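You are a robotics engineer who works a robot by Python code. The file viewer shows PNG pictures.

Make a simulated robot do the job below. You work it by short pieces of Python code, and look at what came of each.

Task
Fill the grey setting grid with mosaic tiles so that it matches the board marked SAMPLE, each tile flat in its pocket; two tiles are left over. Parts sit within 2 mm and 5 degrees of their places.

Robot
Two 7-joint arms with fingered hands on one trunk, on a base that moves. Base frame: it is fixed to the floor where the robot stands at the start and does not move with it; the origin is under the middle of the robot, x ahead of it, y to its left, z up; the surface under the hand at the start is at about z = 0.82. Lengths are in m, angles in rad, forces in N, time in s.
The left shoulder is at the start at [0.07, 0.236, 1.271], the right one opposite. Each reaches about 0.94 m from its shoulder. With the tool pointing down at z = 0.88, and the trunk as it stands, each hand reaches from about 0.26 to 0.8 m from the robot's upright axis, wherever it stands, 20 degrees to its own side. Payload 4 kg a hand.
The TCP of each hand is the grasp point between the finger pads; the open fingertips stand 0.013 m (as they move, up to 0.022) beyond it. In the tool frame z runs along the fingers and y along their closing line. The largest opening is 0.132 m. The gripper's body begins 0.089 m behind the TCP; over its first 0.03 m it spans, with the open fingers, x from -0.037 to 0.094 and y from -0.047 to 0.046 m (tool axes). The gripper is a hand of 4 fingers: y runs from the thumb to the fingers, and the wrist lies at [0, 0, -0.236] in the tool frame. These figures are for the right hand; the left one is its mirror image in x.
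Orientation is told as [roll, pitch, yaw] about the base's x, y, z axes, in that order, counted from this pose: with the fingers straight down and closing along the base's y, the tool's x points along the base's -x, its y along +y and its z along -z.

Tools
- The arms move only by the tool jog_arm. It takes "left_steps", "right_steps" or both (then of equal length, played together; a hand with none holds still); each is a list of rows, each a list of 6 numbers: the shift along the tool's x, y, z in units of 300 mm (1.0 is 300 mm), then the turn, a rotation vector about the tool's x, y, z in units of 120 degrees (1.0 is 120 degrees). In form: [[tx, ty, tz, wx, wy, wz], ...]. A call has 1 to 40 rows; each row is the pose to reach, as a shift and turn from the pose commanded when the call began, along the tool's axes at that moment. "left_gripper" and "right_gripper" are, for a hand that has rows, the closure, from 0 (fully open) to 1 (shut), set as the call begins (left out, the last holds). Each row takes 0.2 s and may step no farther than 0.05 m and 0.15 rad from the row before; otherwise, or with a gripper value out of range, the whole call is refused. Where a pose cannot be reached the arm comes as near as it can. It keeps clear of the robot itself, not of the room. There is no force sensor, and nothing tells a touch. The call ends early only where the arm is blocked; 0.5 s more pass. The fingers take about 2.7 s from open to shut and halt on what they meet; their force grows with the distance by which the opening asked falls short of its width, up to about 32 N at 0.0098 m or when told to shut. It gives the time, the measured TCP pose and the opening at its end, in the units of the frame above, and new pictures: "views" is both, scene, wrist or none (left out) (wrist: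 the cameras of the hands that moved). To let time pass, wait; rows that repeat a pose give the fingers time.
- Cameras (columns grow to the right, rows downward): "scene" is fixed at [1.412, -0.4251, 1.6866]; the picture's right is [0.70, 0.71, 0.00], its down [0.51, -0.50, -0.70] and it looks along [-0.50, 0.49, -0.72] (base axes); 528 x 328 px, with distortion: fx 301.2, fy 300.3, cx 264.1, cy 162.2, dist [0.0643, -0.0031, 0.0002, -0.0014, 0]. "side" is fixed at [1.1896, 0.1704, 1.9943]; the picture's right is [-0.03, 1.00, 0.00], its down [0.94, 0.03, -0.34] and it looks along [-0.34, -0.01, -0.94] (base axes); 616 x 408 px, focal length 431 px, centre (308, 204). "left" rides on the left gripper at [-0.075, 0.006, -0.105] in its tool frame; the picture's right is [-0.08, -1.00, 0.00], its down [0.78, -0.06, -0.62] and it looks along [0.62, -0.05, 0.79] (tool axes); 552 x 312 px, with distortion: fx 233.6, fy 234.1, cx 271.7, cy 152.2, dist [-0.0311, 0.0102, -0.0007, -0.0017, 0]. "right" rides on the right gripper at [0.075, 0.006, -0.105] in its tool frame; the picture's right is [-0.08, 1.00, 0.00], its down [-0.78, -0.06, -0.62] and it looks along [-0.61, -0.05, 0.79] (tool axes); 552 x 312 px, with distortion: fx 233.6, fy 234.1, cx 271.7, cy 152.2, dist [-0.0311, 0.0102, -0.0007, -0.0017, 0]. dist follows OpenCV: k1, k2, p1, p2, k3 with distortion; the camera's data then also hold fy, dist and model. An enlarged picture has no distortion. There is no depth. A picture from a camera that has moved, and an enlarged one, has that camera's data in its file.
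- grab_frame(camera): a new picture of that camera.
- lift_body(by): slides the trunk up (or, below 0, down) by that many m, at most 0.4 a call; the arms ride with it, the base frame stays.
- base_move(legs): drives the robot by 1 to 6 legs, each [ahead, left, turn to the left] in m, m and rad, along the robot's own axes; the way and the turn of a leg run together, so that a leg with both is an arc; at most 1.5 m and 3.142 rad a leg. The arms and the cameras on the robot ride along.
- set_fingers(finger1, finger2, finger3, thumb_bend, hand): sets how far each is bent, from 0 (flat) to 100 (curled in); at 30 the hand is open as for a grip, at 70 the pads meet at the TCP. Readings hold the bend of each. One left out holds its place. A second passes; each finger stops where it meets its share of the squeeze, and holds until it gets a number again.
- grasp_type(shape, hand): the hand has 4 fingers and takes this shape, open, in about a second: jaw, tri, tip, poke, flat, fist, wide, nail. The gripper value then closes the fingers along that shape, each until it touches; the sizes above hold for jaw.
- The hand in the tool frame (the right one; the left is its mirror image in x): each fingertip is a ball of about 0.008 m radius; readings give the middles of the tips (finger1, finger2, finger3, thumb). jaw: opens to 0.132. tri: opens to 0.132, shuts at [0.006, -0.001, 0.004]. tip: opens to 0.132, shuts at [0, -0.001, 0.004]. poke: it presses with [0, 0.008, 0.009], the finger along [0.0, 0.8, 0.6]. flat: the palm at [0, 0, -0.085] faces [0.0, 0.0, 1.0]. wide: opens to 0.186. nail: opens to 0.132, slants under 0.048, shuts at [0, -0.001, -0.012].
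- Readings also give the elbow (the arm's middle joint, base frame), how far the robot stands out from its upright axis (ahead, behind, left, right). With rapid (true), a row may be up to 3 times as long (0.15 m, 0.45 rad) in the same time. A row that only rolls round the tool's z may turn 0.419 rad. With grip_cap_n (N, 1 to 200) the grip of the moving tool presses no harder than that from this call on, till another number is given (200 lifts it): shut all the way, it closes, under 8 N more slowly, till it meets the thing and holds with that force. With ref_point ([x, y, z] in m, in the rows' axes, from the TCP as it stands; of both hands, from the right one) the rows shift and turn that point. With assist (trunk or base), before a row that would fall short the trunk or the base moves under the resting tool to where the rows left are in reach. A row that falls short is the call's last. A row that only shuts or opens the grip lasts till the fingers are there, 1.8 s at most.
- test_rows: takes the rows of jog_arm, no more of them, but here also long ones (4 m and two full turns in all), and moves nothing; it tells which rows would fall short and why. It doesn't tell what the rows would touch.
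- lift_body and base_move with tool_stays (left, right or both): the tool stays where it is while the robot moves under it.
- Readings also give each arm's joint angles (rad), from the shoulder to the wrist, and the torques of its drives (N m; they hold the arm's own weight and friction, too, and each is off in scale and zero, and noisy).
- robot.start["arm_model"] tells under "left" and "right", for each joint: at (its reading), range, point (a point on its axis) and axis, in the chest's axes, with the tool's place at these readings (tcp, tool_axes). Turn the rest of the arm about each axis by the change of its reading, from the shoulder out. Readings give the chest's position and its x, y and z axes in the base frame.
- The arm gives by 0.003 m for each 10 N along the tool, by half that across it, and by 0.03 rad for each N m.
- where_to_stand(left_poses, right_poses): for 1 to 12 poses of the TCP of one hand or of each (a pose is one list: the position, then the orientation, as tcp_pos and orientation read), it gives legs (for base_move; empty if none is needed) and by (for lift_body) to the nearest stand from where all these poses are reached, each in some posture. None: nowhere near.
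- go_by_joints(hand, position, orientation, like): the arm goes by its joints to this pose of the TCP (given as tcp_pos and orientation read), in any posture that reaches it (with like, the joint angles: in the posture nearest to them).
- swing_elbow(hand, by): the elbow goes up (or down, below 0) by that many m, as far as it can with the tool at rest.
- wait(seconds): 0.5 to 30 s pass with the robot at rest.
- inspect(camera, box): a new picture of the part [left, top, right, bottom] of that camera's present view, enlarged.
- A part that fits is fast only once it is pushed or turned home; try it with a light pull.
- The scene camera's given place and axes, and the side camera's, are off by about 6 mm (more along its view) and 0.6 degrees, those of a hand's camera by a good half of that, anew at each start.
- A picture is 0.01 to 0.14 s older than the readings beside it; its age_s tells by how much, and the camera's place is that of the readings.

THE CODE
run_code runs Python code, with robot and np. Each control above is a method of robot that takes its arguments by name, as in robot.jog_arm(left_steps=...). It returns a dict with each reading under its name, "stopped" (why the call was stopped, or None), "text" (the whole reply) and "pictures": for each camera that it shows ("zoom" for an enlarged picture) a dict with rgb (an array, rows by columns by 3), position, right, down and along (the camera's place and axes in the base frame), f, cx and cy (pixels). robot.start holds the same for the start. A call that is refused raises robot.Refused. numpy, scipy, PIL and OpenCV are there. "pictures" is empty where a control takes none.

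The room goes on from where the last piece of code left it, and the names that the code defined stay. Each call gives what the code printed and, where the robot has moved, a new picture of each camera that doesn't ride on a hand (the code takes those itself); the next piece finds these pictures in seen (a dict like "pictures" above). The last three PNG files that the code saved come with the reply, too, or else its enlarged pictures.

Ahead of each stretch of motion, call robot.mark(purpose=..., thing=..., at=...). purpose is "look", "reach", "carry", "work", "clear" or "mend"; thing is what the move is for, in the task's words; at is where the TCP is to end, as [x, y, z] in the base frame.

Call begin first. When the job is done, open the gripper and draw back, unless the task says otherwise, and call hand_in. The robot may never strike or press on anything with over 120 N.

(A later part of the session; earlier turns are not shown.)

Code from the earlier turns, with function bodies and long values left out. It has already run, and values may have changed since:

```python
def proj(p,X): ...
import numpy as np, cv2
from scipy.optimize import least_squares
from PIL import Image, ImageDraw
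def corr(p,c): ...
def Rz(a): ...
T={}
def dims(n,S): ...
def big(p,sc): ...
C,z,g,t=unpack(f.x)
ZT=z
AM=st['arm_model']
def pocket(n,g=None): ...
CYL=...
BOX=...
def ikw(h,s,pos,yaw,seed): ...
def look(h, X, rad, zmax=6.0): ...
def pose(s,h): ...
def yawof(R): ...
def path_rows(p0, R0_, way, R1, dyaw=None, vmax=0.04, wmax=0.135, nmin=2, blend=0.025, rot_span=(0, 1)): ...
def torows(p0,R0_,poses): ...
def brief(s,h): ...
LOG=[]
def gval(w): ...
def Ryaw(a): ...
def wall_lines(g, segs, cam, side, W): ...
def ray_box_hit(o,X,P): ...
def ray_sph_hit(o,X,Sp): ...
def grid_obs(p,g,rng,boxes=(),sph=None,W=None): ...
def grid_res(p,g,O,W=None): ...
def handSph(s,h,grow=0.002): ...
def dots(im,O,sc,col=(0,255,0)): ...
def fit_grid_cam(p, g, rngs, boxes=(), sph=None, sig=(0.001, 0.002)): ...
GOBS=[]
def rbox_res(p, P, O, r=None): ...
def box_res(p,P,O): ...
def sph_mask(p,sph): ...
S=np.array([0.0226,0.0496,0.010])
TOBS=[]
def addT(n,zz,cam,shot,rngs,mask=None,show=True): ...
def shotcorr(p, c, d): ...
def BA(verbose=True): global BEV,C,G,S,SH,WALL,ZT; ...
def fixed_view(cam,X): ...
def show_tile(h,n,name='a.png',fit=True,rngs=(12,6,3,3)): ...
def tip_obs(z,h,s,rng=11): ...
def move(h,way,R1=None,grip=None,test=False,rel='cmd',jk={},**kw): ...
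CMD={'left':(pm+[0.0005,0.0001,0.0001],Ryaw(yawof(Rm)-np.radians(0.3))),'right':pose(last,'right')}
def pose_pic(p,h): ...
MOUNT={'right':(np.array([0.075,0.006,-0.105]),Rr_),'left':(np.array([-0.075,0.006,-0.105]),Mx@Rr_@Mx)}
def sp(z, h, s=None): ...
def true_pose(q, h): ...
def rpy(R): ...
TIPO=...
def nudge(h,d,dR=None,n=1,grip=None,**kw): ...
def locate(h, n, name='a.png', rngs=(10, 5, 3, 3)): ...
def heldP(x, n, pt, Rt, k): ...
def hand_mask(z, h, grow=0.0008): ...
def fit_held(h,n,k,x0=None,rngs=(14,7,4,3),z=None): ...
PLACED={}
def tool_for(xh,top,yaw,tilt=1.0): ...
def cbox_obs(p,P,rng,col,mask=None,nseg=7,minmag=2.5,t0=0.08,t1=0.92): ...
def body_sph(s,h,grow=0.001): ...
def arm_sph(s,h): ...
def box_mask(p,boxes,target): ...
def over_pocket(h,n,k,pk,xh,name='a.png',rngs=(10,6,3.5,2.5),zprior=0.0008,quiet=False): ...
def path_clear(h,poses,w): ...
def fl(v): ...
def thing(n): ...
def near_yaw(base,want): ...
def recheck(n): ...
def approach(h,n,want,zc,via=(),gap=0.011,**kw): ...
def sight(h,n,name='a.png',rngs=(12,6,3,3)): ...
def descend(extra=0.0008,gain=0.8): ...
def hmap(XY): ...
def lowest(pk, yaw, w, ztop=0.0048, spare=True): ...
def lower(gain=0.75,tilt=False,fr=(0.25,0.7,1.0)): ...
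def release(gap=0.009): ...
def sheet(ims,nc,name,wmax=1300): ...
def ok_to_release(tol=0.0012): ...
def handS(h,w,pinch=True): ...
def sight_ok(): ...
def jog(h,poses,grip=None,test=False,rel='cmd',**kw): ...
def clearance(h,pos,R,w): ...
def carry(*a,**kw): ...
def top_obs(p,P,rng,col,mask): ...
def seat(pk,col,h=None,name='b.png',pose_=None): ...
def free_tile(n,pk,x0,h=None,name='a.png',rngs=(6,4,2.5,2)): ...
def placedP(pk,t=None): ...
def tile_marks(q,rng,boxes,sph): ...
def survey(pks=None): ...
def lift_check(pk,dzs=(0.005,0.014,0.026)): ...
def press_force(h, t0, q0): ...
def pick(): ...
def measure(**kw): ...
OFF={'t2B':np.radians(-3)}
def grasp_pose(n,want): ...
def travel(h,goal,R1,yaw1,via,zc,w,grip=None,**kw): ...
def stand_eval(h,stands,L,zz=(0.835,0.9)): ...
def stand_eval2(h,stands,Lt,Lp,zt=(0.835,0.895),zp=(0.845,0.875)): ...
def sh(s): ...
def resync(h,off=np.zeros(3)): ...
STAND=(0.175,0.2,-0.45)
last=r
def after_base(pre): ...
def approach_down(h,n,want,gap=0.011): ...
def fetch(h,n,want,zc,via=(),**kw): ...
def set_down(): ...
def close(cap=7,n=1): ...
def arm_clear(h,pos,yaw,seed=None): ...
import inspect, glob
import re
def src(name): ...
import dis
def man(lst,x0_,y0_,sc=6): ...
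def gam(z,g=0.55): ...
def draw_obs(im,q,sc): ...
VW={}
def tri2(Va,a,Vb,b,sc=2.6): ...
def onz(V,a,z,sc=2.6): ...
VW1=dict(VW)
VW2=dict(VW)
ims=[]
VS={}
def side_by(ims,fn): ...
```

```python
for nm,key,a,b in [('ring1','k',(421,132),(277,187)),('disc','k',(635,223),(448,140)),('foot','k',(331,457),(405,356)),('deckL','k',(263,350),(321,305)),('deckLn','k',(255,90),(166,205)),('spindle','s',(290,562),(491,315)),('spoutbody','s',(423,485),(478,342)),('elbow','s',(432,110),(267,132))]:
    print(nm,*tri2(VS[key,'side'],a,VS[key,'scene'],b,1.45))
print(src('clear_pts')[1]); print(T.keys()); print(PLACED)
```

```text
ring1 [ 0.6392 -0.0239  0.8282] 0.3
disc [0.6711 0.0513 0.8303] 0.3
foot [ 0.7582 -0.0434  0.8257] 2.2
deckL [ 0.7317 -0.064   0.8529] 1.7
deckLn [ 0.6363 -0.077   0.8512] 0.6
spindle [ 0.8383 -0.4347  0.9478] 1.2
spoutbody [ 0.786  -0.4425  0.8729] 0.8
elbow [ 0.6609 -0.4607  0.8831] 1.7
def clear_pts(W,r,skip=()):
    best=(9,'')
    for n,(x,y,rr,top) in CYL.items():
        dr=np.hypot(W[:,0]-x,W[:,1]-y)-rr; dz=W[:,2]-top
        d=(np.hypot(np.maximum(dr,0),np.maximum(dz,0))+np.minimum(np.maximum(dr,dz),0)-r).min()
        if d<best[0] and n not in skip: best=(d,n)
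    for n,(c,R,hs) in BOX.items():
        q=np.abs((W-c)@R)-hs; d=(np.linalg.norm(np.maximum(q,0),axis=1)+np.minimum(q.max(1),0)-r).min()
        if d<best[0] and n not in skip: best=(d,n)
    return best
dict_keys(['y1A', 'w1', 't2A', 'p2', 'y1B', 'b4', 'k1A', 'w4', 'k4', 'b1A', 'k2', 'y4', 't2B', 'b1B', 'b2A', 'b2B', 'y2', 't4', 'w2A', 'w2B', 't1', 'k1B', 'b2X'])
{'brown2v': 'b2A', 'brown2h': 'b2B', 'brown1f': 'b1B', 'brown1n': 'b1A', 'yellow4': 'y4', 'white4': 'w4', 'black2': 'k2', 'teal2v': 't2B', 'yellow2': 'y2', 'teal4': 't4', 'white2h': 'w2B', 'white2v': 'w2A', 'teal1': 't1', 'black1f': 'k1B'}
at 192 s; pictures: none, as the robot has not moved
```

```python
CYL.update(brassR=(0.5253,-0.3105,0.0165,0.872),ring2=(0.5999,-0.2984,0.012,0.8295),ring1=(0.6392,-0.0239,0.012,0.829),disc=(0.6711,0.0513,0.023,0.831),cap=(0.5364,-0.3722,0.0105,0.830),
 dome=(0.588,-0.2362,0.0157,0.835),dome2=(0.588,-0.2362,0.011,0.843),crossR=(0.5454,-0.4362,0.029,0.848),crossR2=(0.5454,-0.4362,0.006,0.852),spindle=(0.8383,-0.4347,0.011,0.953),
 spout0=(0.786,-0.4425,0.017,0.875),spout1=(0.745,-0.449,0.011,0.875),spout15=(0.725,-0.452,0.011,0.88),spout2=(0.70,-0.456,0.011,0.887),spout25=(0.68,-0.459,0.011,0.89),spout3=(0.66,-0.462,0.011,0.888),
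 post2=(0.7118,-0.3081,0.016,0.88),post2b=(0.7118,-0.3081,0.005,0.902),post3=(0.679,-0.106,0.016,0.88),post3b=(0.679,-0.106,0.005,0.902),post=(0.6957,-0.2083,0.009,0.94),ringY=(0.959,-0.2545,0.016,0.831),green=(*onz(VW1['side'],(57,300),0.83),0.016,0.83))
def boxof(c1,c2,c3,z0,z1):
    c1,c2,c3=map(np.array,(c1,c2,c3)); a=c2-c1; ua=a/np.linalg.norm(a); ub=np.array([-ua[1],ua[0]]); lb=(c3-c1)@ub
    return np.r_[c1+a/2+ub*lb/2,(z0+z1)/2],np.array([[ua[0],ub[0],0],[ua[1],ub[1],0],[0,0,1]]),np.array([np.linalg.norm(a)/2,abs(lb)/2,(z1-z0)/2])
BOX['deck']=boxof((0.7707,-0.3371),(0.7275,-0.0625),(0.6785,-0.3511),0.816,0.851)
BOX['plate']=boxof((0.7385,-0.334),(0.699,-0.0755),(0.687,-0.342),0.85,0.863)
BOX['tabR']=boxof((0.738,-0.342),(0.741,-0.364),(0.716,-0.345),0.816,0.826)
BOX['stand']=boxof((0.7595,-0.4184),(0.858,-0.4023),(0.768,-0.47),0.816,0.834)
LOOSE=['k1A','y1A','w1','t2A','y1B','b4','p2','k4']
def tileboxes(skip):
    return {('tile '+m):(np.r_[T[m][:2],ZT+0.005],Rz(T[m][2]),np.array(dims(m,S))/2) for m in LOOSE if m not in skip}
def clear_list(h,pos,R,w,skip=(),s=None,top=3):
    s=handS(h,w) if s is None else s; Wp=pos+s[:,:3]@R.T; r=s[:,3]; out=[]
    for n_,(x,y,rr,tp) in CYL.items():
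        dr=np.hypot(Wp[:,0]-x,Wp[:,1]-y)-rr; dz=Wp[:,2]-tp; d=np.hypot(np.maximum(dr,0),np.maximum(dz,0))+np.minimum(np.maximum(dr,dz),0)-r; out.append((d.min(),n_,s[d.argmin(),:3]))
    for n_,(c,R_,hs) in {**BOX,**tileboxes(skip)}.items():
        q=np.abs((Wp-c)@R_)-hs; d=np.linalg.norm(np.maximum(q,0),axis=1)+np.minimum(q.max(1),0)-r; out.append((d.min(),n_,s[d.argmin(),:3]))
    out.sort(key=lambda a:a[0]); return ['%.0f %s %s'%(a*1000,b,(c*1000).round().astype(int).tolist()) for a,b,c in out[:top]]
print(dims('t2A',S))
for n_ in ['k1A','y1A','w1','t2A','y1B','b4']:
    for h_ in (('right','left') if n_=='k1A' else ('right',)):
        for j in range(4):
            pg,R,k,w,yaw=grasp_pose(n_,np.degrees(T[n_][2])%90+90*j); print(n_,h_,round(np.degrees(yaw)),'w',round(w*1000),clear_list(h_,pg,R,w+0.011,skip=(n_,)))
ims=[]
for V in(VW1['side'],VW1['scene'],VW2['side'],VW2['scene']):
    im=big(V,1.4); draw_obs(im,V,1.4); ims.append(im)
sheet(ims,2,'a.png')
```

```text
[0.0497 0.0227 0.01  ]
k1A right 77 w 23 ['-7 ring1 [23, 78, 3]', '4 instrbase [0, -31, -1]', '4 instr [0, -31, -1]']
k1A right 167 w 23 ['-24 deck [23, 90, -2]', '-16 post3 [-23, 101, -11]', '-16 plate [-23, 94, -21]']
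k1A right 257 w 23 ['-14 instr [23, 72, -50]', '-4 instrbase [23, 78, 3]', '23 disc [0, -35, -12]']
k1A right 347 w 23 ['-12 instr [-23, 101, -11]', '-4 instrbase [-23, 78, 3]', '9 deck [0, -38, -26]']
k1A left 77 w 23 ['-7 ring1 [23, 78, 3]', '4 instrbase [0, -31, -1]', '4 instr [0, -31, -1]']
k1A left 167 w 23 ['-24 deck [23, 90, -2]', '-16 post3 [-23, 101, -11]', '-16 plate [-23, 94, -21]']
k1A left 257 w 23 ['-14 instr [23, 72, -50]', '-4 instrbase [23, 78, 3]', '23 disc [0, -35, -12]']
k1A left 347 w 23 ['-12 instr [-23, 101, -11]', '-4 instrbase [-23, 78, 3]', '9 deck [0, -38, -26]']
y1A right 78 w 23 ['-12 brassR [-23, 68, -29]', '14 tile w1 [0, -35, -12]', '20 cap [0, 26, 10]']
y1A right 168 w 23 ['-20 crossR [-23, 90, -2]', '-3 crossR2 [-23, 101, -11]', '-0 ring2 [0, -31, -1]']
y1A right 258 w 23 ['-14 deck [23, 101, -11]', '-7 brassR [0, -42, -40]', '-3 tile w1 [-23, 78, 3]']
y1A right 348 w 23 ['-7 dome2 [23, 101, -11]', '-6 dome [23, 90, -2]', '-2 sample [23, 94, -21]']
w1 right 75 w 23 ['-5 brassR [-23, 101, -11]', '1 cap [23, 90, -2]', '1 tile y1A [-23, 78, 3]']
w1 right 165 w 23 ['3 spout3 [23, 94, -21]', '7 crossR [-23, 101, -11]', '14 deck [0, -35, -12]']
w1 right 255 w 23 ['-4 tabR [23, 78, 3]', '-1 deck [23, 75, -18]', '5 plate [23, 68, -29]']
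w1 right 345 w 23 ['-24 deck [-23, 90, -2]', '-16 plate [-23, 94, -21]', '8 post2 [-23, 72, -50]']
t2A right 12 w 50 ['-11 tray [-23, 101, -11]', '-0 tile p2 [-23, 78, 3]', '23 deck [23, 101, -11]']
t2A right 102 w 23 ['-24 deck [-23, 78, 3]', '-13 plate [-23, 94, -21]', '-13 post2 [-23, 101, -11]']
t2A right 192 w 50 ['-6 stand [-23, 90, -2]', '0 spindle [-23, 101, -11]', '5 tile p2 [0, -43, -1]']
t2A right 282 w 23 ['-4 tile y1B [-23, 78, 3]', '10 tile b4 [-23, 101, -11]', '13 deck [0, -38, -26]']
y1B right 36 w 23 ['-6 tile t2A [23, 78, 3]', '-2 tile p2 [-23, 90, -2]', '22 tile b4 [0, -26, 10]']
y1B right 126 w 23 ['-7 stand [23, 90, -2]', '2 spindle [23, 101, -11]', '8 tile b4 [0, -31, -1]']
y1B right 216 w 23 ['16 tile b4 [23, 78, 3]', '32 tile t2A [0, -35, -12]', '45 tile p2 [0, -35, -12]']
y1B right 306 w 23 ['-8 ringY [23, 78, 3]', '-7 tile b4 [-23, 78, 3]', '26 tile t2A [0, -31, -1]']
b4 right 52 w 50 ['10 ringY [-23, 78, 3]', '14 tile y1B [23, 78, 3]', '21 tile p2 [-23, 101, -11]']
b4 right 142 w 50 ['16 tile y1B [-23, 78, 3]', '27 stand [-23, 101, -11]', '29 ringY [0, -43, -1]']
b4 right 232 w 50 ['23 ringY [0, -43, -1]', '29 tile y1B [0, -43, -1]', '64 tile p2 [0, -47, -12]']
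b4 right 322 w 50 ['19 ringY [23, 78, 3]', '27 tile y1B [0, -39, 10]', '42 steelR [23, 101, -11]']
at 192 s; pictures: a.png
```

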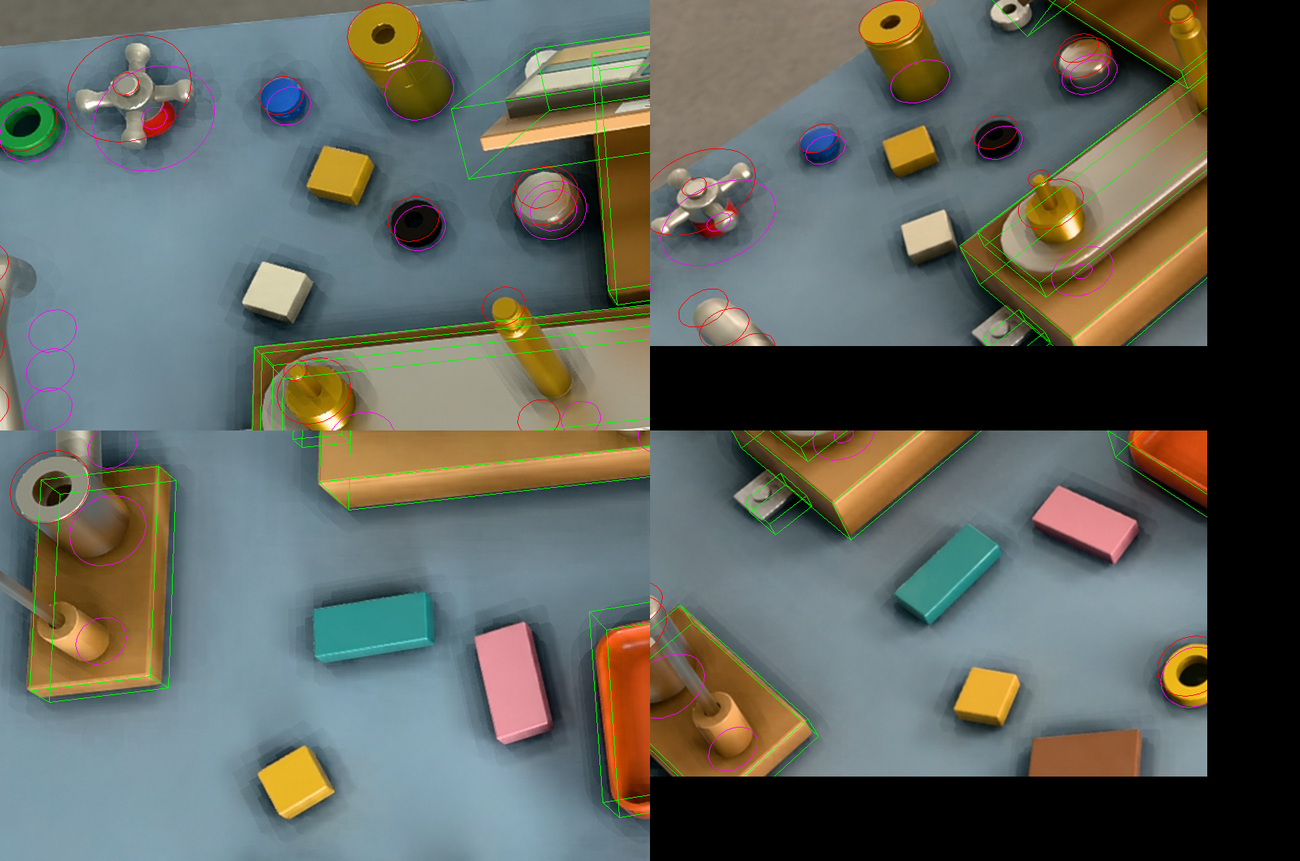

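```python
import io, contextlib
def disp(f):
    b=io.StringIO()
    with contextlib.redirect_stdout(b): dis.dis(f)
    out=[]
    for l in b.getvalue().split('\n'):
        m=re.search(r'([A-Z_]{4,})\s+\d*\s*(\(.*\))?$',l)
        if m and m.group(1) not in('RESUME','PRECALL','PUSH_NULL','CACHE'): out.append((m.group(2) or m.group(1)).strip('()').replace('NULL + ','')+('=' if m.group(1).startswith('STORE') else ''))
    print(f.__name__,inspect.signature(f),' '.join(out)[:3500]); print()
for f in (ikw,stand_eval2,arm_clear,after_base): disp(f)
for nm in ['close','descend','ik','fk','arm_sph','press_force','ok_to_release','sight_ok','gval']:
    if nm in globals():
        s=src(nm); print('#',nm,s[0] if s else None,globals()[nm].__code__.co_filename)
        if s and globals()[nm].__code__.co_filename=='<string>': print(s[1])
        else: disp(globals()[nm])
print([k for k in last if not k.startswith(('left','right'))])
```

```text
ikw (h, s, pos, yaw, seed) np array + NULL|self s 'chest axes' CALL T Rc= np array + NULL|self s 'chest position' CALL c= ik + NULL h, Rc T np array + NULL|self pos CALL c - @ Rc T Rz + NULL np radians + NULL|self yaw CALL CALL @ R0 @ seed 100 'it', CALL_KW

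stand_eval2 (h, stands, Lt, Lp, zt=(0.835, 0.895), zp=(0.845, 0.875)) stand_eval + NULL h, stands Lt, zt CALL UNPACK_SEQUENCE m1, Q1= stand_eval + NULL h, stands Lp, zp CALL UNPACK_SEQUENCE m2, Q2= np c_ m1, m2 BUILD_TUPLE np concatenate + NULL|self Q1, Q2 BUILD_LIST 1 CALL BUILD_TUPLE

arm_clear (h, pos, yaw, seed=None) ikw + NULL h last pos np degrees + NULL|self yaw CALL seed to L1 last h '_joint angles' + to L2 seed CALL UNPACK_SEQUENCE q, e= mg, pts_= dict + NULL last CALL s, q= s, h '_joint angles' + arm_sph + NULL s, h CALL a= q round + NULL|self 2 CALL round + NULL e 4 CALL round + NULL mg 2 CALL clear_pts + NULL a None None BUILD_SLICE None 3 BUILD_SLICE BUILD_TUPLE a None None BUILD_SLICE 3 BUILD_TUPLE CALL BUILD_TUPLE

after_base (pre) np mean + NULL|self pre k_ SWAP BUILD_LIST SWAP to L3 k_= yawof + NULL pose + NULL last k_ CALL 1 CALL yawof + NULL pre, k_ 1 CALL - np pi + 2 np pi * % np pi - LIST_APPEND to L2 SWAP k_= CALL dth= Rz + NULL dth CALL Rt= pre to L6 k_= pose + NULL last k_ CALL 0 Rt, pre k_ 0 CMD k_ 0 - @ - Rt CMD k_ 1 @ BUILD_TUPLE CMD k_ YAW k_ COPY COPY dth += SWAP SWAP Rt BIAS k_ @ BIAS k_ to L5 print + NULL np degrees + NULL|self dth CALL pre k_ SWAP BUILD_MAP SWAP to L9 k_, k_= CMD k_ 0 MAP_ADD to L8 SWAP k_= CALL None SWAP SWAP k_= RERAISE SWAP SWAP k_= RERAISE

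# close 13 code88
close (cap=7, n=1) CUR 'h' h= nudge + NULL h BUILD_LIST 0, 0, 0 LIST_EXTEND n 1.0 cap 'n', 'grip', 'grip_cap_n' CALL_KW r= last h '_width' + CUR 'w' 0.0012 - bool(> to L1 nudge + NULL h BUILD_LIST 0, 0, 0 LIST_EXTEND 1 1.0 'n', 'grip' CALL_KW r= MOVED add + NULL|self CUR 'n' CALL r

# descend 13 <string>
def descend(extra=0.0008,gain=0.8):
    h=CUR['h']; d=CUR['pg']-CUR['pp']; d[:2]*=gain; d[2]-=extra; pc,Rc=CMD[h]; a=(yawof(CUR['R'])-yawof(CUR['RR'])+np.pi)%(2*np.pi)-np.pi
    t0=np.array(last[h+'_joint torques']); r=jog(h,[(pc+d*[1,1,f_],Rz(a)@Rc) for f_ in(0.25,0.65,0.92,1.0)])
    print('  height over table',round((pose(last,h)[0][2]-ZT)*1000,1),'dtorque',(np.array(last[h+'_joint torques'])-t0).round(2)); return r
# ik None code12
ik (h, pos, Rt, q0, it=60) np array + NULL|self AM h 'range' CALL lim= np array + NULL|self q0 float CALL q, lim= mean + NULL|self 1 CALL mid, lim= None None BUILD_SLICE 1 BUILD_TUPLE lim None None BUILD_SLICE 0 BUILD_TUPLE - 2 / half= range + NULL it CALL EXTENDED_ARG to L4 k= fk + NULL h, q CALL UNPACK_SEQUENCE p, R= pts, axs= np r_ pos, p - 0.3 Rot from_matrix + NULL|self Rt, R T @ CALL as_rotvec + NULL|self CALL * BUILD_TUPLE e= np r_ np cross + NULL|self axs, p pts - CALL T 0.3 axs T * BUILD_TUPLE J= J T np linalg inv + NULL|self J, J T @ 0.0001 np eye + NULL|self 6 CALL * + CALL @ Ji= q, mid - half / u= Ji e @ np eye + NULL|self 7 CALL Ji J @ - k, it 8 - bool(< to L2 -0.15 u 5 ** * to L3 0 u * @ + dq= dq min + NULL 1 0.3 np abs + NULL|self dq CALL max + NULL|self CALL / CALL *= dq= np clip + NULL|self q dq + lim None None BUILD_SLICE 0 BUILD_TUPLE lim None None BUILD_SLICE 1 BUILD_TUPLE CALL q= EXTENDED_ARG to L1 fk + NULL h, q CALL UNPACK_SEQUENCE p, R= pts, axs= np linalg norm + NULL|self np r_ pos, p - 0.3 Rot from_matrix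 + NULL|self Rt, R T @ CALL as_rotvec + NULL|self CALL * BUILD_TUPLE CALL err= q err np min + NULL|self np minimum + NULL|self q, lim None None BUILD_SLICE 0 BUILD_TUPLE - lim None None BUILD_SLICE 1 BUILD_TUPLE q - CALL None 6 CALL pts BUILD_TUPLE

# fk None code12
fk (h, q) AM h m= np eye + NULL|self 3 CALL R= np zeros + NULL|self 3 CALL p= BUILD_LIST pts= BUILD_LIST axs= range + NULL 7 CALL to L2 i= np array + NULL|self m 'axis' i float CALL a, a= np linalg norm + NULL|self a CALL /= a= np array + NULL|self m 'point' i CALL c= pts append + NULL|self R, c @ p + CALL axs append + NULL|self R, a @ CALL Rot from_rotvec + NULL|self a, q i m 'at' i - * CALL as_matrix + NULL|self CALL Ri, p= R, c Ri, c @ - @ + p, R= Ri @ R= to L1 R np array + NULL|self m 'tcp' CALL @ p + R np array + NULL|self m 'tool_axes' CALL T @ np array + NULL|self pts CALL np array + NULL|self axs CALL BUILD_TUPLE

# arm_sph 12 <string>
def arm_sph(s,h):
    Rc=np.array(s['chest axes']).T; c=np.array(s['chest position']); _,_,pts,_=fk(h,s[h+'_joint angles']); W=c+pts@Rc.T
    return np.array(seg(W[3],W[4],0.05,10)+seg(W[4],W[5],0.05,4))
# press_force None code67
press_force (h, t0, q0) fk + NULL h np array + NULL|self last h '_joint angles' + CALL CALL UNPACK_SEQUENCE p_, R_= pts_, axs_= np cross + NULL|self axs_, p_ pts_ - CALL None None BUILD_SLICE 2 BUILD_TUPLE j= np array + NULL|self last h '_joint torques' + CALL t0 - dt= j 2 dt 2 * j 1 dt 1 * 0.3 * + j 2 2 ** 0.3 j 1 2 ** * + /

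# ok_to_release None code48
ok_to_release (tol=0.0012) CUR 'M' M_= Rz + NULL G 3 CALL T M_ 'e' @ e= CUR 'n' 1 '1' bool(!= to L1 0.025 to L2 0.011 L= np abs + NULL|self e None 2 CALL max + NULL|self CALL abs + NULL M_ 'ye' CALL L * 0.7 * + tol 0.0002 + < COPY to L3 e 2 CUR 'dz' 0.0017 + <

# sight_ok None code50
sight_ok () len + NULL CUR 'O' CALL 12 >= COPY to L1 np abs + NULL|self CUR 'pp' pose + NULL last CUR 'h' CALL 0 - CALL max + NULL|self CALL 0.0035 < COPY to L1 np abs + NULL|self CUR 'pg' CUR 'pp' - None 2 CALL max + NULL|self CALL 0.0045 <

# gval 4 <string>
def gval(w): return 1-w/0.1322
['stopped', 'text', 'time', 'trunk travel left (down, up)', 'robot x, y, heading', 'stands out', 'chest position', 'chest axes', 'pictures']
at 192 s; pictures: none, as the robot has not moved
```

```python
print(last['robot x, y, heading'],last['chest position'],np.round(last['chest axes'],3),last['stands out'],last['trunk travel left (down, up)'])
print(np.round(AM['right']['range'],2).tolist(), np.round(last['right_joint angles'],2), pose(last,'right')[0])
def state_for(x,y,th,zc):
    x0,y0,t0=last['robot x, y, heading']; Rr=Rz(th-t0); c=np.array(last['chest position']); c2=np.r_[x,y,0]+Rr@(c-[x0,y0,0]); c2[2]=zc
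    return {'chest position':c2,'chest axes':(Rr@np.array(last['chest axes']).T).T}
PICK={'b4':[52,142,232],'y1B':[216],'t2A':[282],'w1':[163.5],'y1A':[-6.5],'k1A':[77.5]}
PLC={'brown4':[8.8,98.8,188.8],'yellow1f':[98.8,188.8],'teal2h':[98.8,278.8],'white1':[8.8,98.8,188.8],'yellow1n':[8.8,98.8,188.8],'black1n':[8.8,98.8,188.8]}
def ev(st,h='right',verbose=False,seed=None):
    s=state_for(*st); seed=np.array(last[h+'_joint angles']) if seed is None else seed; out={}
    for nm,X,zs in [(n_,T[n_][:2],(0.835,0.90)) for n_ in PICK]+[(p_,pocket(p_)[:2],(0.845,0.875)) for p_ in PLC]:
        ms=[]
        for z_ in zs:
            sd=seed.copy(); q,e,mg,pts=ikw(h,s,np.r_[X,z_],np.degrees(st[2])+60,sd); ms.append(mg if e<0.002 else -e*10)
        out[nm]=(min(ms),q)
    return out
import time
t0=time.time(); o=ev((0.17,0.0,0.85,1.35)); print(time.time()-t0)
for k,(m,q) in o.items(): print(k,round(m,2),q.round(2))
```

```text
[0.1768, 0.1982, -0.445] [0.1789, 0.1969, 1.4251] [[ 0.901 -0.434 -0.002]
 [ 0.434  0.901 -0.   ]
 [ 0.002 -0.001  1.   ]] [0.467, 0.288, 0.641, 0.576] [-0.903, 0.037]
[[-1.15, 2.97], [-0.4, 2.57], [-2.57, 2.57], [0.03, 2.51], [-1.47, 1.47], [-2.01, 2.01], [-3.0, 3.0]] [ 2.38  0.93 -2.19  2.24 -1.33  0.4   1.22] [ 0.4362 -0.2263  1.2204]
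2.1331064701080322
b4 0.33 [ 1.13  1.36 -1.73  0.57 -1.14  0.43 -1.73]
y1B 0.54 [ 0.72  1.69 -1.42  1.2  -0.93  0.32 -1.43]
t2A 0.69 [ 0.71  1.86 -1.52  1.59 -0.78  0.2  -1.23]
w1 0.43 [ 0.46  2.13 -1.86  2.08 -0.21  0.   -1.21]
y1A 0.28 [ 0.17  2.1  -1.86  2.24  0.08 -0.15 -1.21]
k1A 0.25 [ 1.11  1.42 -1.55  2.07 -1.22 -0.26 -0.44]
brown4 0.24 [ 1.41 -0.05 -1.89  1.03 -1.22  0.02  0.06]
yellow1f 0.25 [ 1.43 -0.03 -1.91  1.2  -1.21 -0.02  0.21]
teal2h 0.29 [ 1.46  0.34 -1.97  1.83 -1.17 -0.21  0.41]
white1 0.29 [ 1.46  0.2  -1.97  1.72 -1.17 -0.16  0.46]
yellow1n 0.22 [ 1.4  -0.17 -1.9   1.12 -1.23 -0.02  0.27]
black1n 0.28 [ 1.45  0.03 -1.95  1.54 -1.18 -0.1   0.46]
at 192 s; pictures: none, as the robot has not moved
```

```python
for h_,a,b,r_ in LOG[-75:]:
    print(round(r_['time'],1), 'z',round(r_[h_+'_tcp_pos'][2],3),'w',round(r_[h_+'_width'],4), np.array(r_[h_+'_bend']).astype(int).tolist(), end=' | ')
print(); print(last['text'])
```

```text
44.3 z 0.857 w 0.0318 [5, 60, 1, 60] | 45.4 z 0.835 w 0.0324 [5, 60, 1, 60] | 46.1 z 0.834 w 0.0209 [1, 63, 1, 64] | 49.5 z 0.852 w 0.0183 [27, 65, 26, 64] | 50.4 z 0.847 w 0.0183 [27, 65, 26, 64] | 52.1 z 0.847 w 0.0304 [2, 61, 3, 61] | 56.2 z 0.856 w 0.0596 [1, 52, 2, 52] | 57.5 z 0.835 w 0.0594 [1, 52, 2, 52] | 59.0 z 0.834 w 0.0459 [8, 56, 9, 57] | 62.4 z 0.856 w 0.0449 [25, 56, 27, 57] | 63.4 z 0.851 w 0.0449 [25, 56, 27, 57] | 64.9 z 0.851 w 0.0613 [3, 50, 3, 53] | 69.3 z 0.857 w 0.0609 [2, 52, 1, 52] | 70.5 z 0.836 w 0.0609 [2, 52, 1, 52] | 72.0 z 0.836 w 0.0451 [9, 57, 8, 56] | 74.7 z 0.855 w 0.0293 [21, 65, 17, 60] | 76.6 z 0.86 w 0.0588 [1, 52, 1, 52] | 78.1 z 0.847 w 0.0591 [1, 52, 1, 52] | 79.6 z 0.847 w 0.0449 [11, 57, 11, 56] | 80.9 z 0.85 w 0.0448 [21, 56, 18, 56] | 82.4 z 0.85 w 0.0578 [1, 52, 3, 53] | 84.8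 z 0.858 w 0.0321 [1, 60, 3, 61] | 86.0 z 0.834 w 0.0338 [1, 60, 3, 60] | 86.6 z 0.834 w 0.0312 [1, 61, 4, 61] | 87.3 z 0.835 w 0.0199 [1, 65, 4, 63] | 89.0 z 0.859 w 0.0195 [27, 66, 24, 63] | 93.1 z 0.856 w 0.0195 [27, 66, 27, 63] | 94.0 z 0.853 w 0.0195 [27, 66, 27, 63] | 95.5 z 0.853 w 0.0312 [2, 60, 3, 61] | 98.4 z 0.857 w 0.0326 [2, 60, 1, 60] | 99.6 z 0.835 w 0.0328 [2, 60, 1, 60] | 101.1 z 0.835 w 0.0197 [13, 65, 11, 64] | 104.9 z 0.853 w 0.0197 [16, 65, 25, 64] | 105.8 z 0.847 w 0.0197 [16, 65, 25, 64] | 107.3 z 0.847 w 0.0309 [2, 61, 2, 61] | 113.3 z 0.939 w 0.0327 [1, 60, 2, 60] | 117.2 z 0.857 w 0.0328 [1, 60, 2, 60] | 118.4 z 0.833 w 0.0328 [1, 60, 2, 60] | 119.9 z 0.833 w 0.0197 [13, 65, 13, 64] | 122.3 z 0.859 w 0.0198 [26, 65, 26, 64] | 123.2 z 0.852 w 0.0198 [26, 65, 26, 64] | 125.4 z 0.851 w 0.0313 [1, 61, 3, 61] | 128.2 z 0.854 w 0.0601 [1, 52, 2, 52] | 129.3 z 0.835 w 0.0603 [1, 52, 2, 52] | 130.8 z 0.835 w 0.0456 [15, 56, 9, 56] | 131.9 z 0.86 w 0.0456 [17, 56, 25, 56] | 135.2 z 0.857 w 0.0456 [17, 56, 27, 56] | 136.0 z 0.852 w 0.0456 [17, 56, 27, 56] | 137.3 z 0.852 w 0.0575 [3, 53, 4, 52] | 140.8 z 0.857 w 0.0335 [2, 60, 2, 60] | 141.9 z 0.835 w 0.0335 [2, 60, 2, 60] | 143.4 z 0.835 w 0.0193 [12, 65, 12, 64] | 147.1 z 0.857 w 0.0193 [26, 65, 26, 64] | 148.0 z 0.852 w 0.0193 [26, 65, 26, 64] | 149.5 z 0.852 w 0.0313 [2, 61, 1, 61] | 153.6 z 0.854 w 0.0331 [2, 60, 2, 60] | 154.6 z 0.837 w 0.0331 [2, 60, 2, 60] | 155.2 z 0.835 w 0.0332 [2, 60, 2, 60] | 155.9 z 0.834 w 0.0229 [2, 63, 2, 64] | 159.6 z 0.86 w 0.0192 [26, 65, 16, 64] | 160.7 z 0.852 w 0.0192 [26, 65, 16, 64] | 162.9 z 0.85 w 0.0311 [2, 61, 4, 61] | 167.4 z 0.856 w 0.033 [2, 60, 5, 60] | 168.7 z 0.833 w 0.033 [2, 60, 5, 60] | 169.4 z 0.834 w 0.0212 [2, 64, 5, 63] | 174.4 z 0.857 w 0.02 [23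, 65, 15, 64] | 175.4 z 0.85 w 0.02 [23, 65, 15, 64] | 176.9 z 0.851 w 0.032 [3, 61, 2, 60] | 181.5 z 0.854 w 0.0336 [2, 60, 2, 60] | 182.8 z 0.832 w 0.0337 [2, 60, 2, 60] | 184.3 z 0.832 w 0.0215 [9, 65, 12, 63] | 185.4 z 0.861 w 0.0205 [26, 65, 19, 63] | 190.0 z 0.857 w 0.0203 [27, 65, 26, 63] | 190.9 z 0.849 w 0.0203 [27, 65, 26, 63] | 192.2 z 0.849 w 0.0327 [12, 61, 12, 60] | 
time: 192.2
left_tcp_pos: [0.4524, 0.4119, 0.8492]
left_orientation: [0.005, 0.0, 1.716]
left_width: 0.0327
left_shape: tip
left_bend: [12.0, 61.0, 12.0, 60.0]
left_fingertips: [[-0.0235, 0.0925, -0.0043], [-0.0003, 0.0241, 0.0057], [0.0235, 0.0918, -0.0038], [0.0005, -0.0256, 0.0025]]
left_joint angles: [0.789, 1.319, -2.046, 2.258, -0.485, -0.812, -0.49]
left_joint torques: [4.31, 7.78, 1.36, 4.91, 0.02, 0.07, 0.01]
left_elbow: [0.5505, 0.6423, 1.3355]
right_tcp_pos: [0.4362, -0.2263, 1.2204]
right_orientation: [0.003, -0.003, -0.448]
right_width: 0.1318
right_shape: jaw
right_bend: [30.0, 30.0, 30.0, 30.0]
right_fingertips: [[0.023, 0.0743, 0.005], [-0.0001, 0.0739, 0.0057], [-0.0236, 0.074, 0.0054], [0.0002, -0.0742, 0.0041]]
right_joint angles: [2.384, 0.927, -2.187, 2.244, -1.333, 0.396, 1.22]
right_joint torques: [15.77, -8.13, 9.65, -3.29, -0.08, -0.06, -0.01]
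right_elbow: [0.1775, -0.357, 1.5766]
left joints allow a turn about the tool's z of: [2.618, -3.491]
trunk travel left (down, up): [-0.903, 0.037]
robot x, y, heading: [0.1768, 0.1982, -0.445]
stands out: [0.467, 0.288, 0.641, 0.576]
chest position: [0.1789, 0.1969, 1.4251]
chest axes: [[0.9009, -0.434, -0.0021], [0.434, 0.9009, -0.0003], [0.002, -0.0006, 1.0]]
at 192 s; pictures: none, as the robot has not moved
```

```python
for nm in ['BA','tip_obs','corr','shotcorr','true_pose','pose_pic','sp','look','tile_marks','fit_held','survey','nudge','heldP','tool_for']:
    s=src(nm); print('#',nm,s[0] if s else None,globals()[nm].__code__.co_filename)
    if s: print(s[1])
    else: disp(globals()[nm])
print({k:(np.round(v[:3]*1000,2),np.round(np.degrees(v[3:6]),3),v[6:]) for k,v in C.items()}); print(MOUNT); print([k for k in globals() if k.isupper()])
```

```text
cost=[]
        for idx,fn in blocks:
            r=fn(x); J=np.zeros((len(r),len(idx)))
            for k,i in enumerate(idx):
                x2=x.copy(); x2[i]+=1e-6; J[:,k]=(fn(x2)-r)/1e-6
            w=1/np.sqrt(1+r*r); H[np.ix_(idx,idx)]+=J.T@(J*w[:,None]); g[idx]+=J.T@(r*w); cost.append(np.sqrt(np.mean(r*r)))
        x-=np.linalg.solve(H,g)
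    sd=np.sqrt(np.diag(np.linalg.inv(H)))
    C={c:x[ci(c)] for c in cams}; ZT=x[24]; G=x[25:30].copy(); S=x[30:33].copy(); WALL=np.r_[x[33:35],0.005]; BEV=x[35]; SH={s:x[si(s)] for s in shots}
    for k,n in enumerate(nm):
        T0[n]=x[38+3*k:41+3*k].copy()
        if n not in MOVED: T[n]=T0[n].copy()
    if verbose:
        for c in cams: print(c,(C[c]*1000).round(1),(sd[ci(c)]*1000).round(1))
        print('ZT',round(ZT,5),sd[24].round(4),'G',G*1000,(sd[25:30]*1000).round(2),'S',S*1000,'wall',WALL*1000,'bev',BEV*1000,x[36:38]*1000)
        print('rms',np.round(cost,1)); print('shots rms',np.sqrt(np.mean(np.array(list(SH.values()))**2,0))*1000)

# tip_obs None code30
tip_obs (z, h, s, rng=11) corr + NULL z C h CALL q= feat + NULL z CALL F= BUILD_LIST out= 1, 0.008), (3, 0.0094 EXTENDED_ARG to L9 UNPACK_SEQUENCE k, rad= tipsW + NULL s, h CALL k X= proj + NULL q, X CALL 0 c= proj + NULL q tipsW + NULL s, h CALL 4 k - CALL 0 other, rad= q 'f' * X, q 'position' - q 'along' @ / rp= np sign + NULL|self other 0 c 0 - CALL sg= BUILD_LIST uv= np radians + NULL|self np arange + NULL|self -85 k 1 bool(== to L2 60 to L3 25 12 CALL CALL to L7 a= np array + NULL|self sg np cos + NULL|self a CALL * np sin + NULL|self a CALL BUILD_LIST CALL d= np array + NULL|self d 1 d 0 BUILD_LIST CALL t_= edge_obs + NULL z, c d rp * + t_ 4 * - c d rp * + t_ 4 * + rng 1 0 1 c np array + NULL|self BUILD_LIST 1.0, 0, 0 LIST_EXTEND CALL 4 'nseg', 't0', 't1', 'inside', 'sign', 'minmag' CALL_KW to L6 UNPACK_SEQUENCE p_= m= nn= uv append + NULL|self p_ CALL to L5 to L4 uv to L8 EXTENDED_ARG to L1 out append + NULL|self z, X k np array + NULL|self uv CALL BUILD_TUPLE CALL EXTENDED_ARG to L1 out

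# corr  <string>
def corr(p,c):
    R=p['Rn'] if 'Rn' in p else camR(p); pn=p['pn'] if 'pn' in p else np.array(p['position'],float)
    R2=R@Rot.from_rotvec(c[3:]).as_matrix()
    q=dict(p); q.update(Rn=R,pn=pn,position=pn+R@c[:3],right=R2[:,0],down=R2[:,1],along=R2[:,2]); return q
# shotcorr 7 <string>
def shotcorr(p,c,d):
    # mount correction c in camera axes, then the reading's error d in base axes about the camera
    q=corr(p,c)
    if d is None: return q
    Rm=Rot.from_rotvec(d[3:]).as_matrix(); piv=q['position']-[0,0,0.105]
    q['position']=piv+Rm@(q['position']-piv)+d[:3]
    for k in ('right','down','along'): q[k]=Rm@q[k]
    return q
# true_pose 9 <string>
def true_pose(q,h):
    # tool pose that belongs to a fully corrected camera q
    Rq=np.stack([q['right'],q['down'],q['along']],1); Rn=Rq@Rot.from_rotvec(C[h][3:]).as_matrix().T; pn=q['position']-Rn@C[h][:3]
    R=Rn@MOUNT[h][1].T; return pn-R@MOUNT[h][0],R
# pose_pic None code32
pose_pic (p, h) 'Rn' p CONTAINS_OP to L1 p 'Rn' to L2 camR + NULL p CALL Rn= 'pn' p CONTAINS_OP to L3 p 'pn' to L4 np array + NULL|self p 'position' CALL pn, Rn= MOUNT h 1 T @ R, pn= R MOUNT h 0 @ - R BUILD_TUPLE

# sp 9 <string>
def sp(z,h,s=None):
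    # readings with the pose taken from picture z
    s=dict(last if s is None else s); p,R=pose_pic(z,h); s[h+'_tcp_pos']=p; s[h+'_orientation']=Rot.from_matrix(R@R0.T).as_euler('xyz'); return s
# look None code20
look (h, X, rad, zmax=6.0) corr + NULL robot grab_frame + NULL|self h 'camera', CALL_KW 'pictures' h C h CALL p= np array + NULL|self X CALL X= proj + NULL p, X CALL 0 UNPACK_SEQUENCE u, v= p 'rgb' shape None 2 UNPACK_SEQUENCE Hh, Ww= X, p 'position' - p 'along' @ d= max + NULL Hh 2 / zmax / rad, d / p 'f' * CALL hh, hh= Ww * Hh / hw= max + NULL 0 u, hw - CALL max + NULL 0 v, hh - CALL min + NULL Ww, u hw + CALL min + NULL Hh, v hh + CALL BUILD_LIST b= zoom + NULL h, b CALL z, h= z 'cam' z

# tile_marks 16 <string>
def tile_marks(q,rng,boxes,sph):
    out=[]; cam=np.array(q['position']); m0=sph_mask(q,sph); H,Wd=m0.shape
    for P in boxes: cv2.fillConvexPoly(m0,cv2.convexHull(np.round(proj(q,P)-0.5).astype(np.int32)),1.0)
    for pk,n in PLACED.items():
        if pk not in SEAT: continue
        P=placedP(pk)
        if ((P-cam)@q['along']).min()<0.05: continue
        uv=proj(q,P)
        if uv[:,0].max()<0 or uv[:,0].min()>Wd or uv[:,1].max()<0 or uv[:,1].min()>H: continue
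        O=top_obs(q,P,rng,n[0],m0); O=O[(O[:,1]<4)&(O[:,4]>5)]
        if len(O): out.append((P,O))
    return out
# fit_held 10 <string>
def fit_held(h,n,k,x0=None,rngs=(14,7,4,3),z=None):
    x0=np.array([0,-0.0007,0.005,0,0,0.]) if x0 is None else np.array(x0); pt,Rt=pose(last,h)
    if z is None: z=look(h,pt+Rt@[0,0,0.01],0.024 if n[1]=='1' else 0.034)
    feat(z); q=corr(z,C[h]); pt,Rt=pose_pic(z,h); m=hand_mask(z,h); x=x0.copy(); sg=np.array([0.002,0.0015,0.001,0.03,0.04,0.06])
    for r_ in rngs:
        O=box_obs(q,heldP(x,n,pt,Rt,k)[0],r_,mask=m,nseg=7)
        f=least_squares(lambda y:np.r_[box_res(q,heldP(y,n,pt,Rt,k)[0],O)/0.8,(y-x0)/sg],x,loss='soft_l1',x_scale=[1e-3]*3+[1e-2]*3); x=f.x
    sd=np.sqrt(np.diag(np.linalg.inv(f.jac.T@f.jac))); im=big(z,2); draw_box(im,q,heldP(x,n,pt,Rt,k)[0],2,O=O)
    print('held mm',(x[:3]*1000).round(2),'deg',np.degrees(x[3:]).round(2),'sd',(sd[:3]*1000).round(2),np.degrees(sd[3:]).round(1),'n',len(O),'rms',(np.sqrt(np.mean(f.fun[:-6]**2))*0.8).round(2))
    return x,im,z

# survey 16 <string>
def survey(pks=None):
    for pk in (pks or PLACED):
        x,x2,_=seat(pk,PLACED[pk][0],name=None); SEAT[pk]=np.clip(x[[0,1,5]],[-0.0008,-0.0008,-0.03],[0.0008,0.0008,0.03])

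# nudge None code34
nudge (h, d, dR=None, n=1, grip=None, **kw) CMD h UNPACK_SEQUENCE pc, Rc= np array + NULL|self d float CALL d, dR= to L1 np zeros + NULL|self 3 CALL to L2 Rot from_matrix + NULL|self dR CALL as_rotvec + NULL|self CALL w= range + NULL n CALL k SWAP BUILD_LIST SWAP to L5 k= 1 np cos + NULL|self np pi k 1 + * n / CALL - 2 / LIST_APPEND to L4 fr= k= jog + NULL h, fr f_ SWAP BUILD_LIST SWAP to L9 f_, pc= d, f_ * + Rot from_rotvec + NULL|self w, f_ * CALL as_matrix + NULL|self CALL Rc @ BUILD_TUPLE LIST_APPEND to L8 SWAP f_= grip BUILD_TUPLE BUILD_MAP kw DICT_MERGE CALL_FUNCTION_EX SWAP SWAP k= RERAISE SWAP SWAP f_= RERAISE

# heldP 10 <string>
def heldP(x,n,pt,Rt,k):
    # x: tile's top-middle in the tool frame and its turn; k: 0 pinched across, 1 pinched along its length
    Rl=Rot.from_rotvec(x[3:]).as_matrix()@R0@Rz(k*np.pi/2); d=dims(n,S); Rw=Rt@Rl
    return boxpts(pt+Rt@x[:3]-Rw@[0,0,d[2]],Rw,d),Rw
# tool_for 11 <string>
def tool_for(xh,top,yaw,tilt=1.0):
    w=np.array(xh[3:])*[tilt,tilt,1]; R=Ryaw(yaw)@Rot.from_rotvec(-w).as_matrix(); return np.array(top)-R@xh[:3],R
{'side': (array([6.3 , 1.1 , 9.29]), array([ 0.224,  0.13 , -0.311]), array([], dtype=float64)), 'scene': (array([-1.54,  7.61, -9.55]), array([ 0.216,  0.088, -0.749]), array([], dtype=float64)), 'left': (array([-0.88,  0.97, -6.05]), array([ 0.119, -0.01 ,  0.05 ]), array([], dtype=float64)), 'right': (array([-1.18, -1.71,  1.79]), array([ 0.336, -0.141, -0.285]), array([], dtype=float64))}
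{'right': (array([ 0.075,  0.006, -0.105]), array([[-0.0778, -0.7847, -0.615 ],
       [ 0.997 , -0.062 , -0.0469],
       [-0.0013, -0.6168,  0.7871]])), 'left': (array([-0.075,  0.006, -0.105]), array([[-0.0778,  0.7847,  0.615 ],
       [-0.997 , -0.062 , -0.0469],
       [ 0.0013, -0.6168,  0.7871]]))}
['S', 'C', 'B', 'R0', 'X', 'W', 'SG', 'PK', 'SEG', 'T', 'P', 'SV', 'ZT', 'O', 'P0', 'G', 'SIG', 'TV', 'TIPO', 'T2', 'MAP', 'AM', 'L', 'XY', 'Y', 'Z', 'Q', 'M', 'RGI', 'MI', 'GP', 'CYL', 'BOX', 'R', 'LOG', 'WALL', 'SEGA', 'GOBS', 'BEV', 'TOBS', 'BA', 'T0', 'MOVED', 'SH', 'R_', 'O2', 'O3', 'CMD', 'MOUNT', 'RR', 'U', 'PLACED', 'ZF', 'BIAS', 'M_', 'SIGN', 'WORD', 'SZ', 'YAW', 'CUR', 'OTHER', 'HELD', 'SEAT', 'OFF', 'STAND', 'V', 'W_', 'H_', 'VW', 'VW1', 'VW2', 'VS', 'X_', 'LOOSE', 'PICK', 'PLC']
at 192 s; pictures: none, as the robot has not moved
```

```python
print(src('BA')[1][:3800]); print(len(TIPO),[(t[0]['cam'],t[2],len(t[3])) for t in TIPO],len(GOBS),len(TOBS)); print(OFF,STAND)
ps=corr(seen['scene'],C['scene'])
for nm,uv in [('door corner',(231,52)),('door foot',(200,72)),('armchair leg',(282,64)),('armchair leg2',(340,79)),('door frame L',(45,150)),('wall L',(20,160))]:
    print(nm,onz(ps,uv,0.0,1))
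z=robot.inspect(camera='scene',box=[0,0,400,248])['pictures']['zoom']; big(z,2.4).save('a.png')
```

```text
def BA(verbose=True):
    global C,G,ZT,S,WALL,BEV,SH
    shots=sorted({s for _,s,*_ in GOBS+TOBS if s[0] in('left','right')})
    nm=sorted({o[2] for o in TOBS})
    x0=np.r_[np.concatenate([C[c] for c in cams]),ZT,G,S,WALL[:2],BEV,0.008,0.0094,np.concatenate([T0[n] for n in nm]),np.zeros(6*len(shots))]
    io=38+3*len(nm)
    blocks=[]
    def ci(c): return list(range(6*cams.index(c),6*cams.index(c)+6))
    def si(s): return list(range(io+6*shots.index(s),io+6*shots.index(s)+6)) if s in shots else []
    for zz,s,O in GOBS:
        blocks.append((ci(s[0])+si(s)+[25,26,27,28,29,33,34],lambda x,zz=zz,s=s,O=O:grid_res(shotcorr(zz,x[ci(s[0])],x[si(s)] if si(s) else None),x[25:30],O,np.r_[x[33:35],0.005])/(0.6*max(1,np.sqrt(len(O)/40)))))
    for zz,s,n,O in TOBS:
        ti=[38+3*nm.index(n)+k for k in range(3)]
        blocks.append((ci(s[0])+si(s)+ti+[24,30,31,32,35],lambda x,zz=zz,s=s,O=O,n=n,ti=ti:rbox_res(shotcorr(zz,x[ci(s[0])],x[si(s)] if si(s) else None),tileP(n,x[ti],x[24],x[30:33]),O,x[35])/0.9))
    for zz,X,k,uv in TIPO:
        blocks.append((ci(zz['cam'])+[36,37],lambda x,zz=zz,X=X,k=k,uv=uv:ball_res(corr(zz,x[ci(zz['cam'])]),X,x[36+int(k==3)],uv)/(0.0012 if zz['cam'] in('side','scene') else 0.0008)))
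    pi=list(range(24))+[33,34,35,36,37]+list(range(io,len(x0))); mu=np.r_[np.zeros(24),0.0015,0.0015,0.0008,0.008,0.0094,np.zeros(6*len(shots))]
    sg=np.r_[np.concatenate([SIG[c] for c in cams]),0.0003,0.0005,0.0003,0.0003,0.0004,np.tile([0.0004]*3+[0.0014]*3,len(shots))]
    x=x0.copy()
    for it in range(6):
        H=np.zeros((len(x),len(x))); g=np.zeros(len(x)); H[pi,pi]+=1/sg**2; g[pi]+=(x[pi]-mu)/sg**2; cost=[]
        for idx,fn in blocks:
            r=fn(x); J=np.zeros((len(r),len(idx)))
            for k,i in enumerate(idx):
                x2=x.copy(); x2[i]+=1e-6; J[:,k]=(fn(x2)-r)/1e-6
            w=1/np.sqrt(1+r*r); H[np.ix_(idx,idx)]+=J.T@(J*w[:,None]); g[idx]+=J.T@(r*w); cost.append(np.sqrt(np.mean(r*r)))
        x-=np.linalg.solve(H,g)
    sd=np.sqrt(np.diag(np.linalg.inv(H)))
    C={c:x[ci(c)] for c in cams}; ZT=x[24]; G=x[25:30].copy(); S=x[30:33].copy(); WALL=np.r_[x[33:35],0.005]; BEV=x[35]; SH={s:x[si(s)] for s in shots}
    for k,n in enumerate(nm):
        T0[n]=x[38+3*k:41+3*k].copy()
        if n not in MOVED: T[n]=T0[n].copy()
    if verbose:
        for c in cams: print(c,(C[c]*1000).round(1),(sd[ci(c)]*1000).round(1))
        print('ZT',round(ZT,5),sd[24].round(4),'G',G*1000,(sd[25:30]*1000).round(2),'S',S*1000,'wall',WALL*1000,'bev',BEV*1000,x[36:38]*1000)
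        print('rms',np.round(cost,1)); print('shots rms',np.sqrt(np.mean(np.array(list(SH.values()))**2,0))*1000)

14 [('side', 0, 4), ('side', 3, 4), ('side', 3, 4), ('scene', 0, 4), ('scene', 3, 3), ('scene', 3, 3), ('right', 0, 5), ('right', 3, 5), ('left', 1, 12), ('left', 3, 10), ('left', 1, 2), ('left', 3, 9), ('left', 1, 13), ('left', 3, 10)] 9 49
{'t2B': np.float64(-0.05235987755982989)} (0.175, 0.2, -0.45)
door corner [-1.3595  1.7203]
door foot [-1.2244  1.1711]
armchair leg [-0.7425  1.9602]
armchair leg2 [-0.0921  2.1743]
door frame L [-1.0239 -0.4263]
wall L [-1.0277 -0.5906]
at 192 s; pictures: a.png
```

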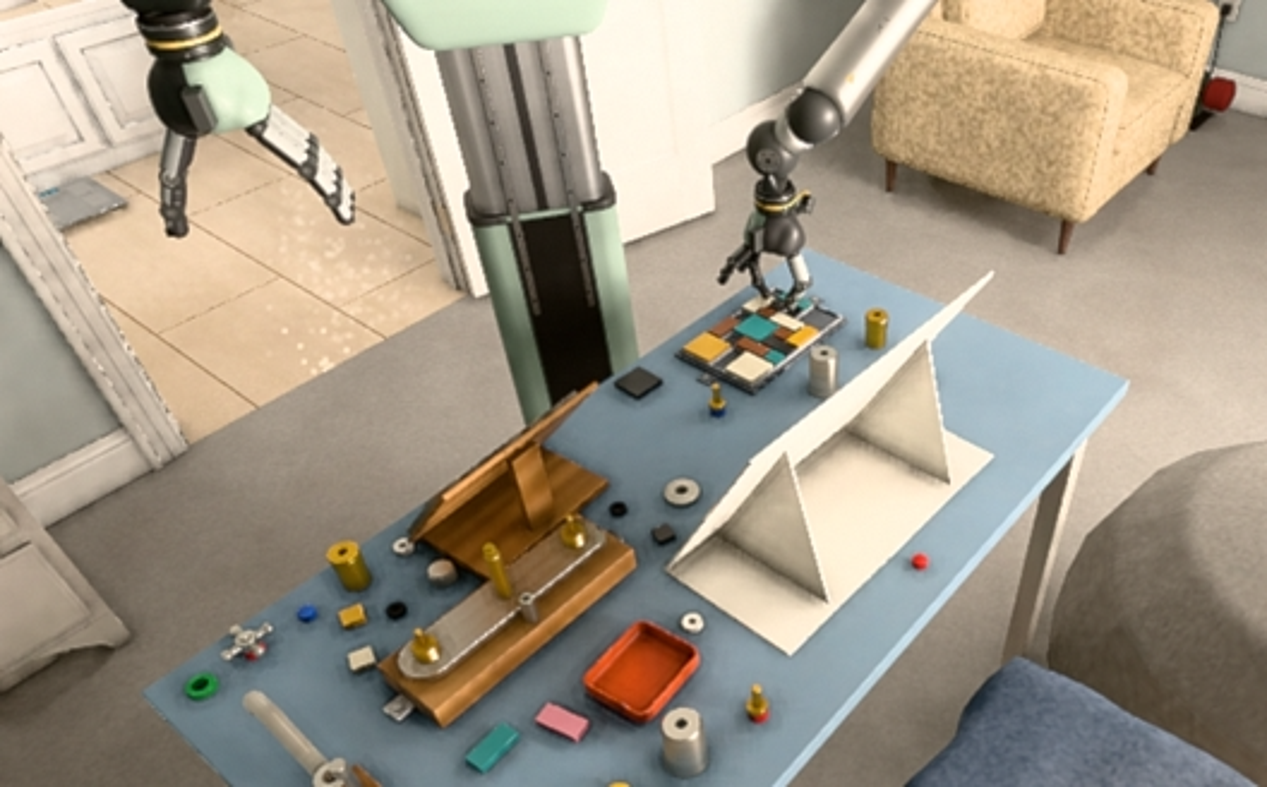

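```python
print(robot.start['stands out'])
for st in [(0.17,0.0,0.85,1.35),(0.17,0.0,0.75,1.35),(0.17,0.0,0.95,1.35),(0.18,0.03,0.85,1.35),(0.15,0.02,0.85,1.35),(0.17,0.02,0.85,1.39),(0.17,0.02,0.85,1.425),(0.17,0.02,0.85,1.31),(0.19,0.05,0.8,1.39),(0.15,0.05,0.75,1.35)]:
    o=ev(st); y0=np.degrees(st[2])+60
    print(st,' '.join('%s %.2f'%(k,m) for k,(m,q) in o.items()),'| q7 y1B %.2f'%(o['y1B'][1][6]-np.radians(-144-y0)))
```

```text
[0.521, 0.288, 0.596, 0.367]
(0.17, 0.0, 0.85, 1.35) b4 0.33 y1B 0.54 t2A 0.69 w1 0.43 y1A 0.28 k1A 0.25 brown4 0.24 yellow1f 0.25 teal2h 0.29 white1 0.29 yellow1n 0.22 black1n 0.28 | q7 y1B 2.98
(0.17, 0.0, 0.75, 1.35) b4 0.31 y1B 0.36 t2A 0.52 w1 0.42 y1A 0.25 k1A 0.22 brown4 0.15 yellow1f 0.21 teal2h 0.29 white1 0.28 yellow1n 0.07 black1n 0.26 | q7 y1B 2.88
(0.17, 0.0, 0.95, 1.35) b4 0.43 y1B 0.76 t2A 0.61 w1 0.41 y1A 0.32 k1A 0.33 brown4 0.27 yellow1f 0.28 teal2h 0.28 white1 0.29 yellow1n 0.26 black1n 0.29 | q7 y1B 3.11
(0.18, 0.03, 0.85, 1.35) b4 0.35 y1B 0.62 t2A 0.67 w1 0.43 y1A 0.33 k1A 0.28 brown4 0.26 yellow1f 0.27 teal2h 0.29 white1 0.29 yellow1n 0.25 black1n 0.28 | q7 y1B 2.98
(0.15, 0.02, 0.85, 1.35) b4 0.21 y1B 0.48 t2A 0.68 w1 0.43 y1A 0.35 k1A 0.27 brown4 0.26 yellow1f 0.27 teal2h 0.29 white1 0.29 yellow1n 0.25 black1n 0.29 | q7 y1B 2.87
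(0.17, 0.02, 0.85, 1.39) b4 0.24 y1B 0.67 t2A 0.78 w1 0.11 y1A 0.04 k1A 0.37 brown4 0.26 yellow1f 0.26 teal2h 0.29 white1 0.29 yellow1n 0.24 black1n 0.28 | q7 y1B 3.00
(0.17, 0.02, 0.85, 1.425) b4 -0.22 y1B 0.71 t2A 0.86 w1 0.04 y1A -0.10 k1A 0.45 brown4 0.26 yellow1f 0.26 teal2h 0.30 white1 0.29 yellow1n 0.24 black1n 0.28 | q7 y1B 3.01
(0.17, 0.02, 0.85, 1.31) b4 0.22 y1B 0.48 t2A 0.62 w1 0.31 y1A 0.25 k1A 0.16 brown4 0.26 yellow1f 0.27 teal2h 0.29 white1 0.30 yellow1n 0.26 black1n 0.29 | q7 y1B 2.94
(0.19, 0.05, 0.8, 1.39) b4 0.28 y1B 0.67 t2A 0.78 w1 0.09 y1A 0.00 k1A 0.38 brown4 0.26 yellow1f 0.26 teal2h 0.29 white1 0.29 yellow1n 0.23 black1n 0.27 | q7 y1B 2.96
(0.15, 0.05, 0.75, 1.35) b4 -0.08 y1B 0.33 t2A 0.53 w1 0.47 y1A 0.39 k1A 0.24 brown4 0.25 yellow1f 0.26 teal2h 0.29 white1 0.29 yellow1n 0.24 black1n 0.28 | q7 y1B 2.68
at 192 s; pictures: none, as the robot has not moved
```

```python
x0,y0,t0=last['robot x, y, heading']
goalL=np.r_[np.array([x0,y0])+Rz(t0)[:2,:2]@[0.15,0.43],0.97]; print(goalL)
pc,Rc=CMD['left']
poses=path_rows(pc,Rc,[pc+[0,0,0.06],goalL],Rc,dyaw=0,blend=0.04)
print(path_clear('left',poses,0.06), jog('left',poses,test=True)['text'][:300], len(poses))
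print(arm_clear('left',goalL,yawof(Rc)))
```

```text
[0.4973 0.5218 0.97  ]
(np.float64(0.08852737037705198), 'brass') every row is in reach
left fingertips at the last pose, as now bent (base frame): [[0.401, 0.531, 0.977], [0.472, 0.518, 0.968], [0.408, 0.486, 0.977], [0.52, 0.525, 0.97]] 8
(array([ 0.35,  1.92, -1.43,  2.42, -0.53, -0.43, -0.68]), np.float64(0.0), np.float64(0.09), (np.float64(0.30122549804421284), 'brass'))
at 192 s; pictures: scene, side
```

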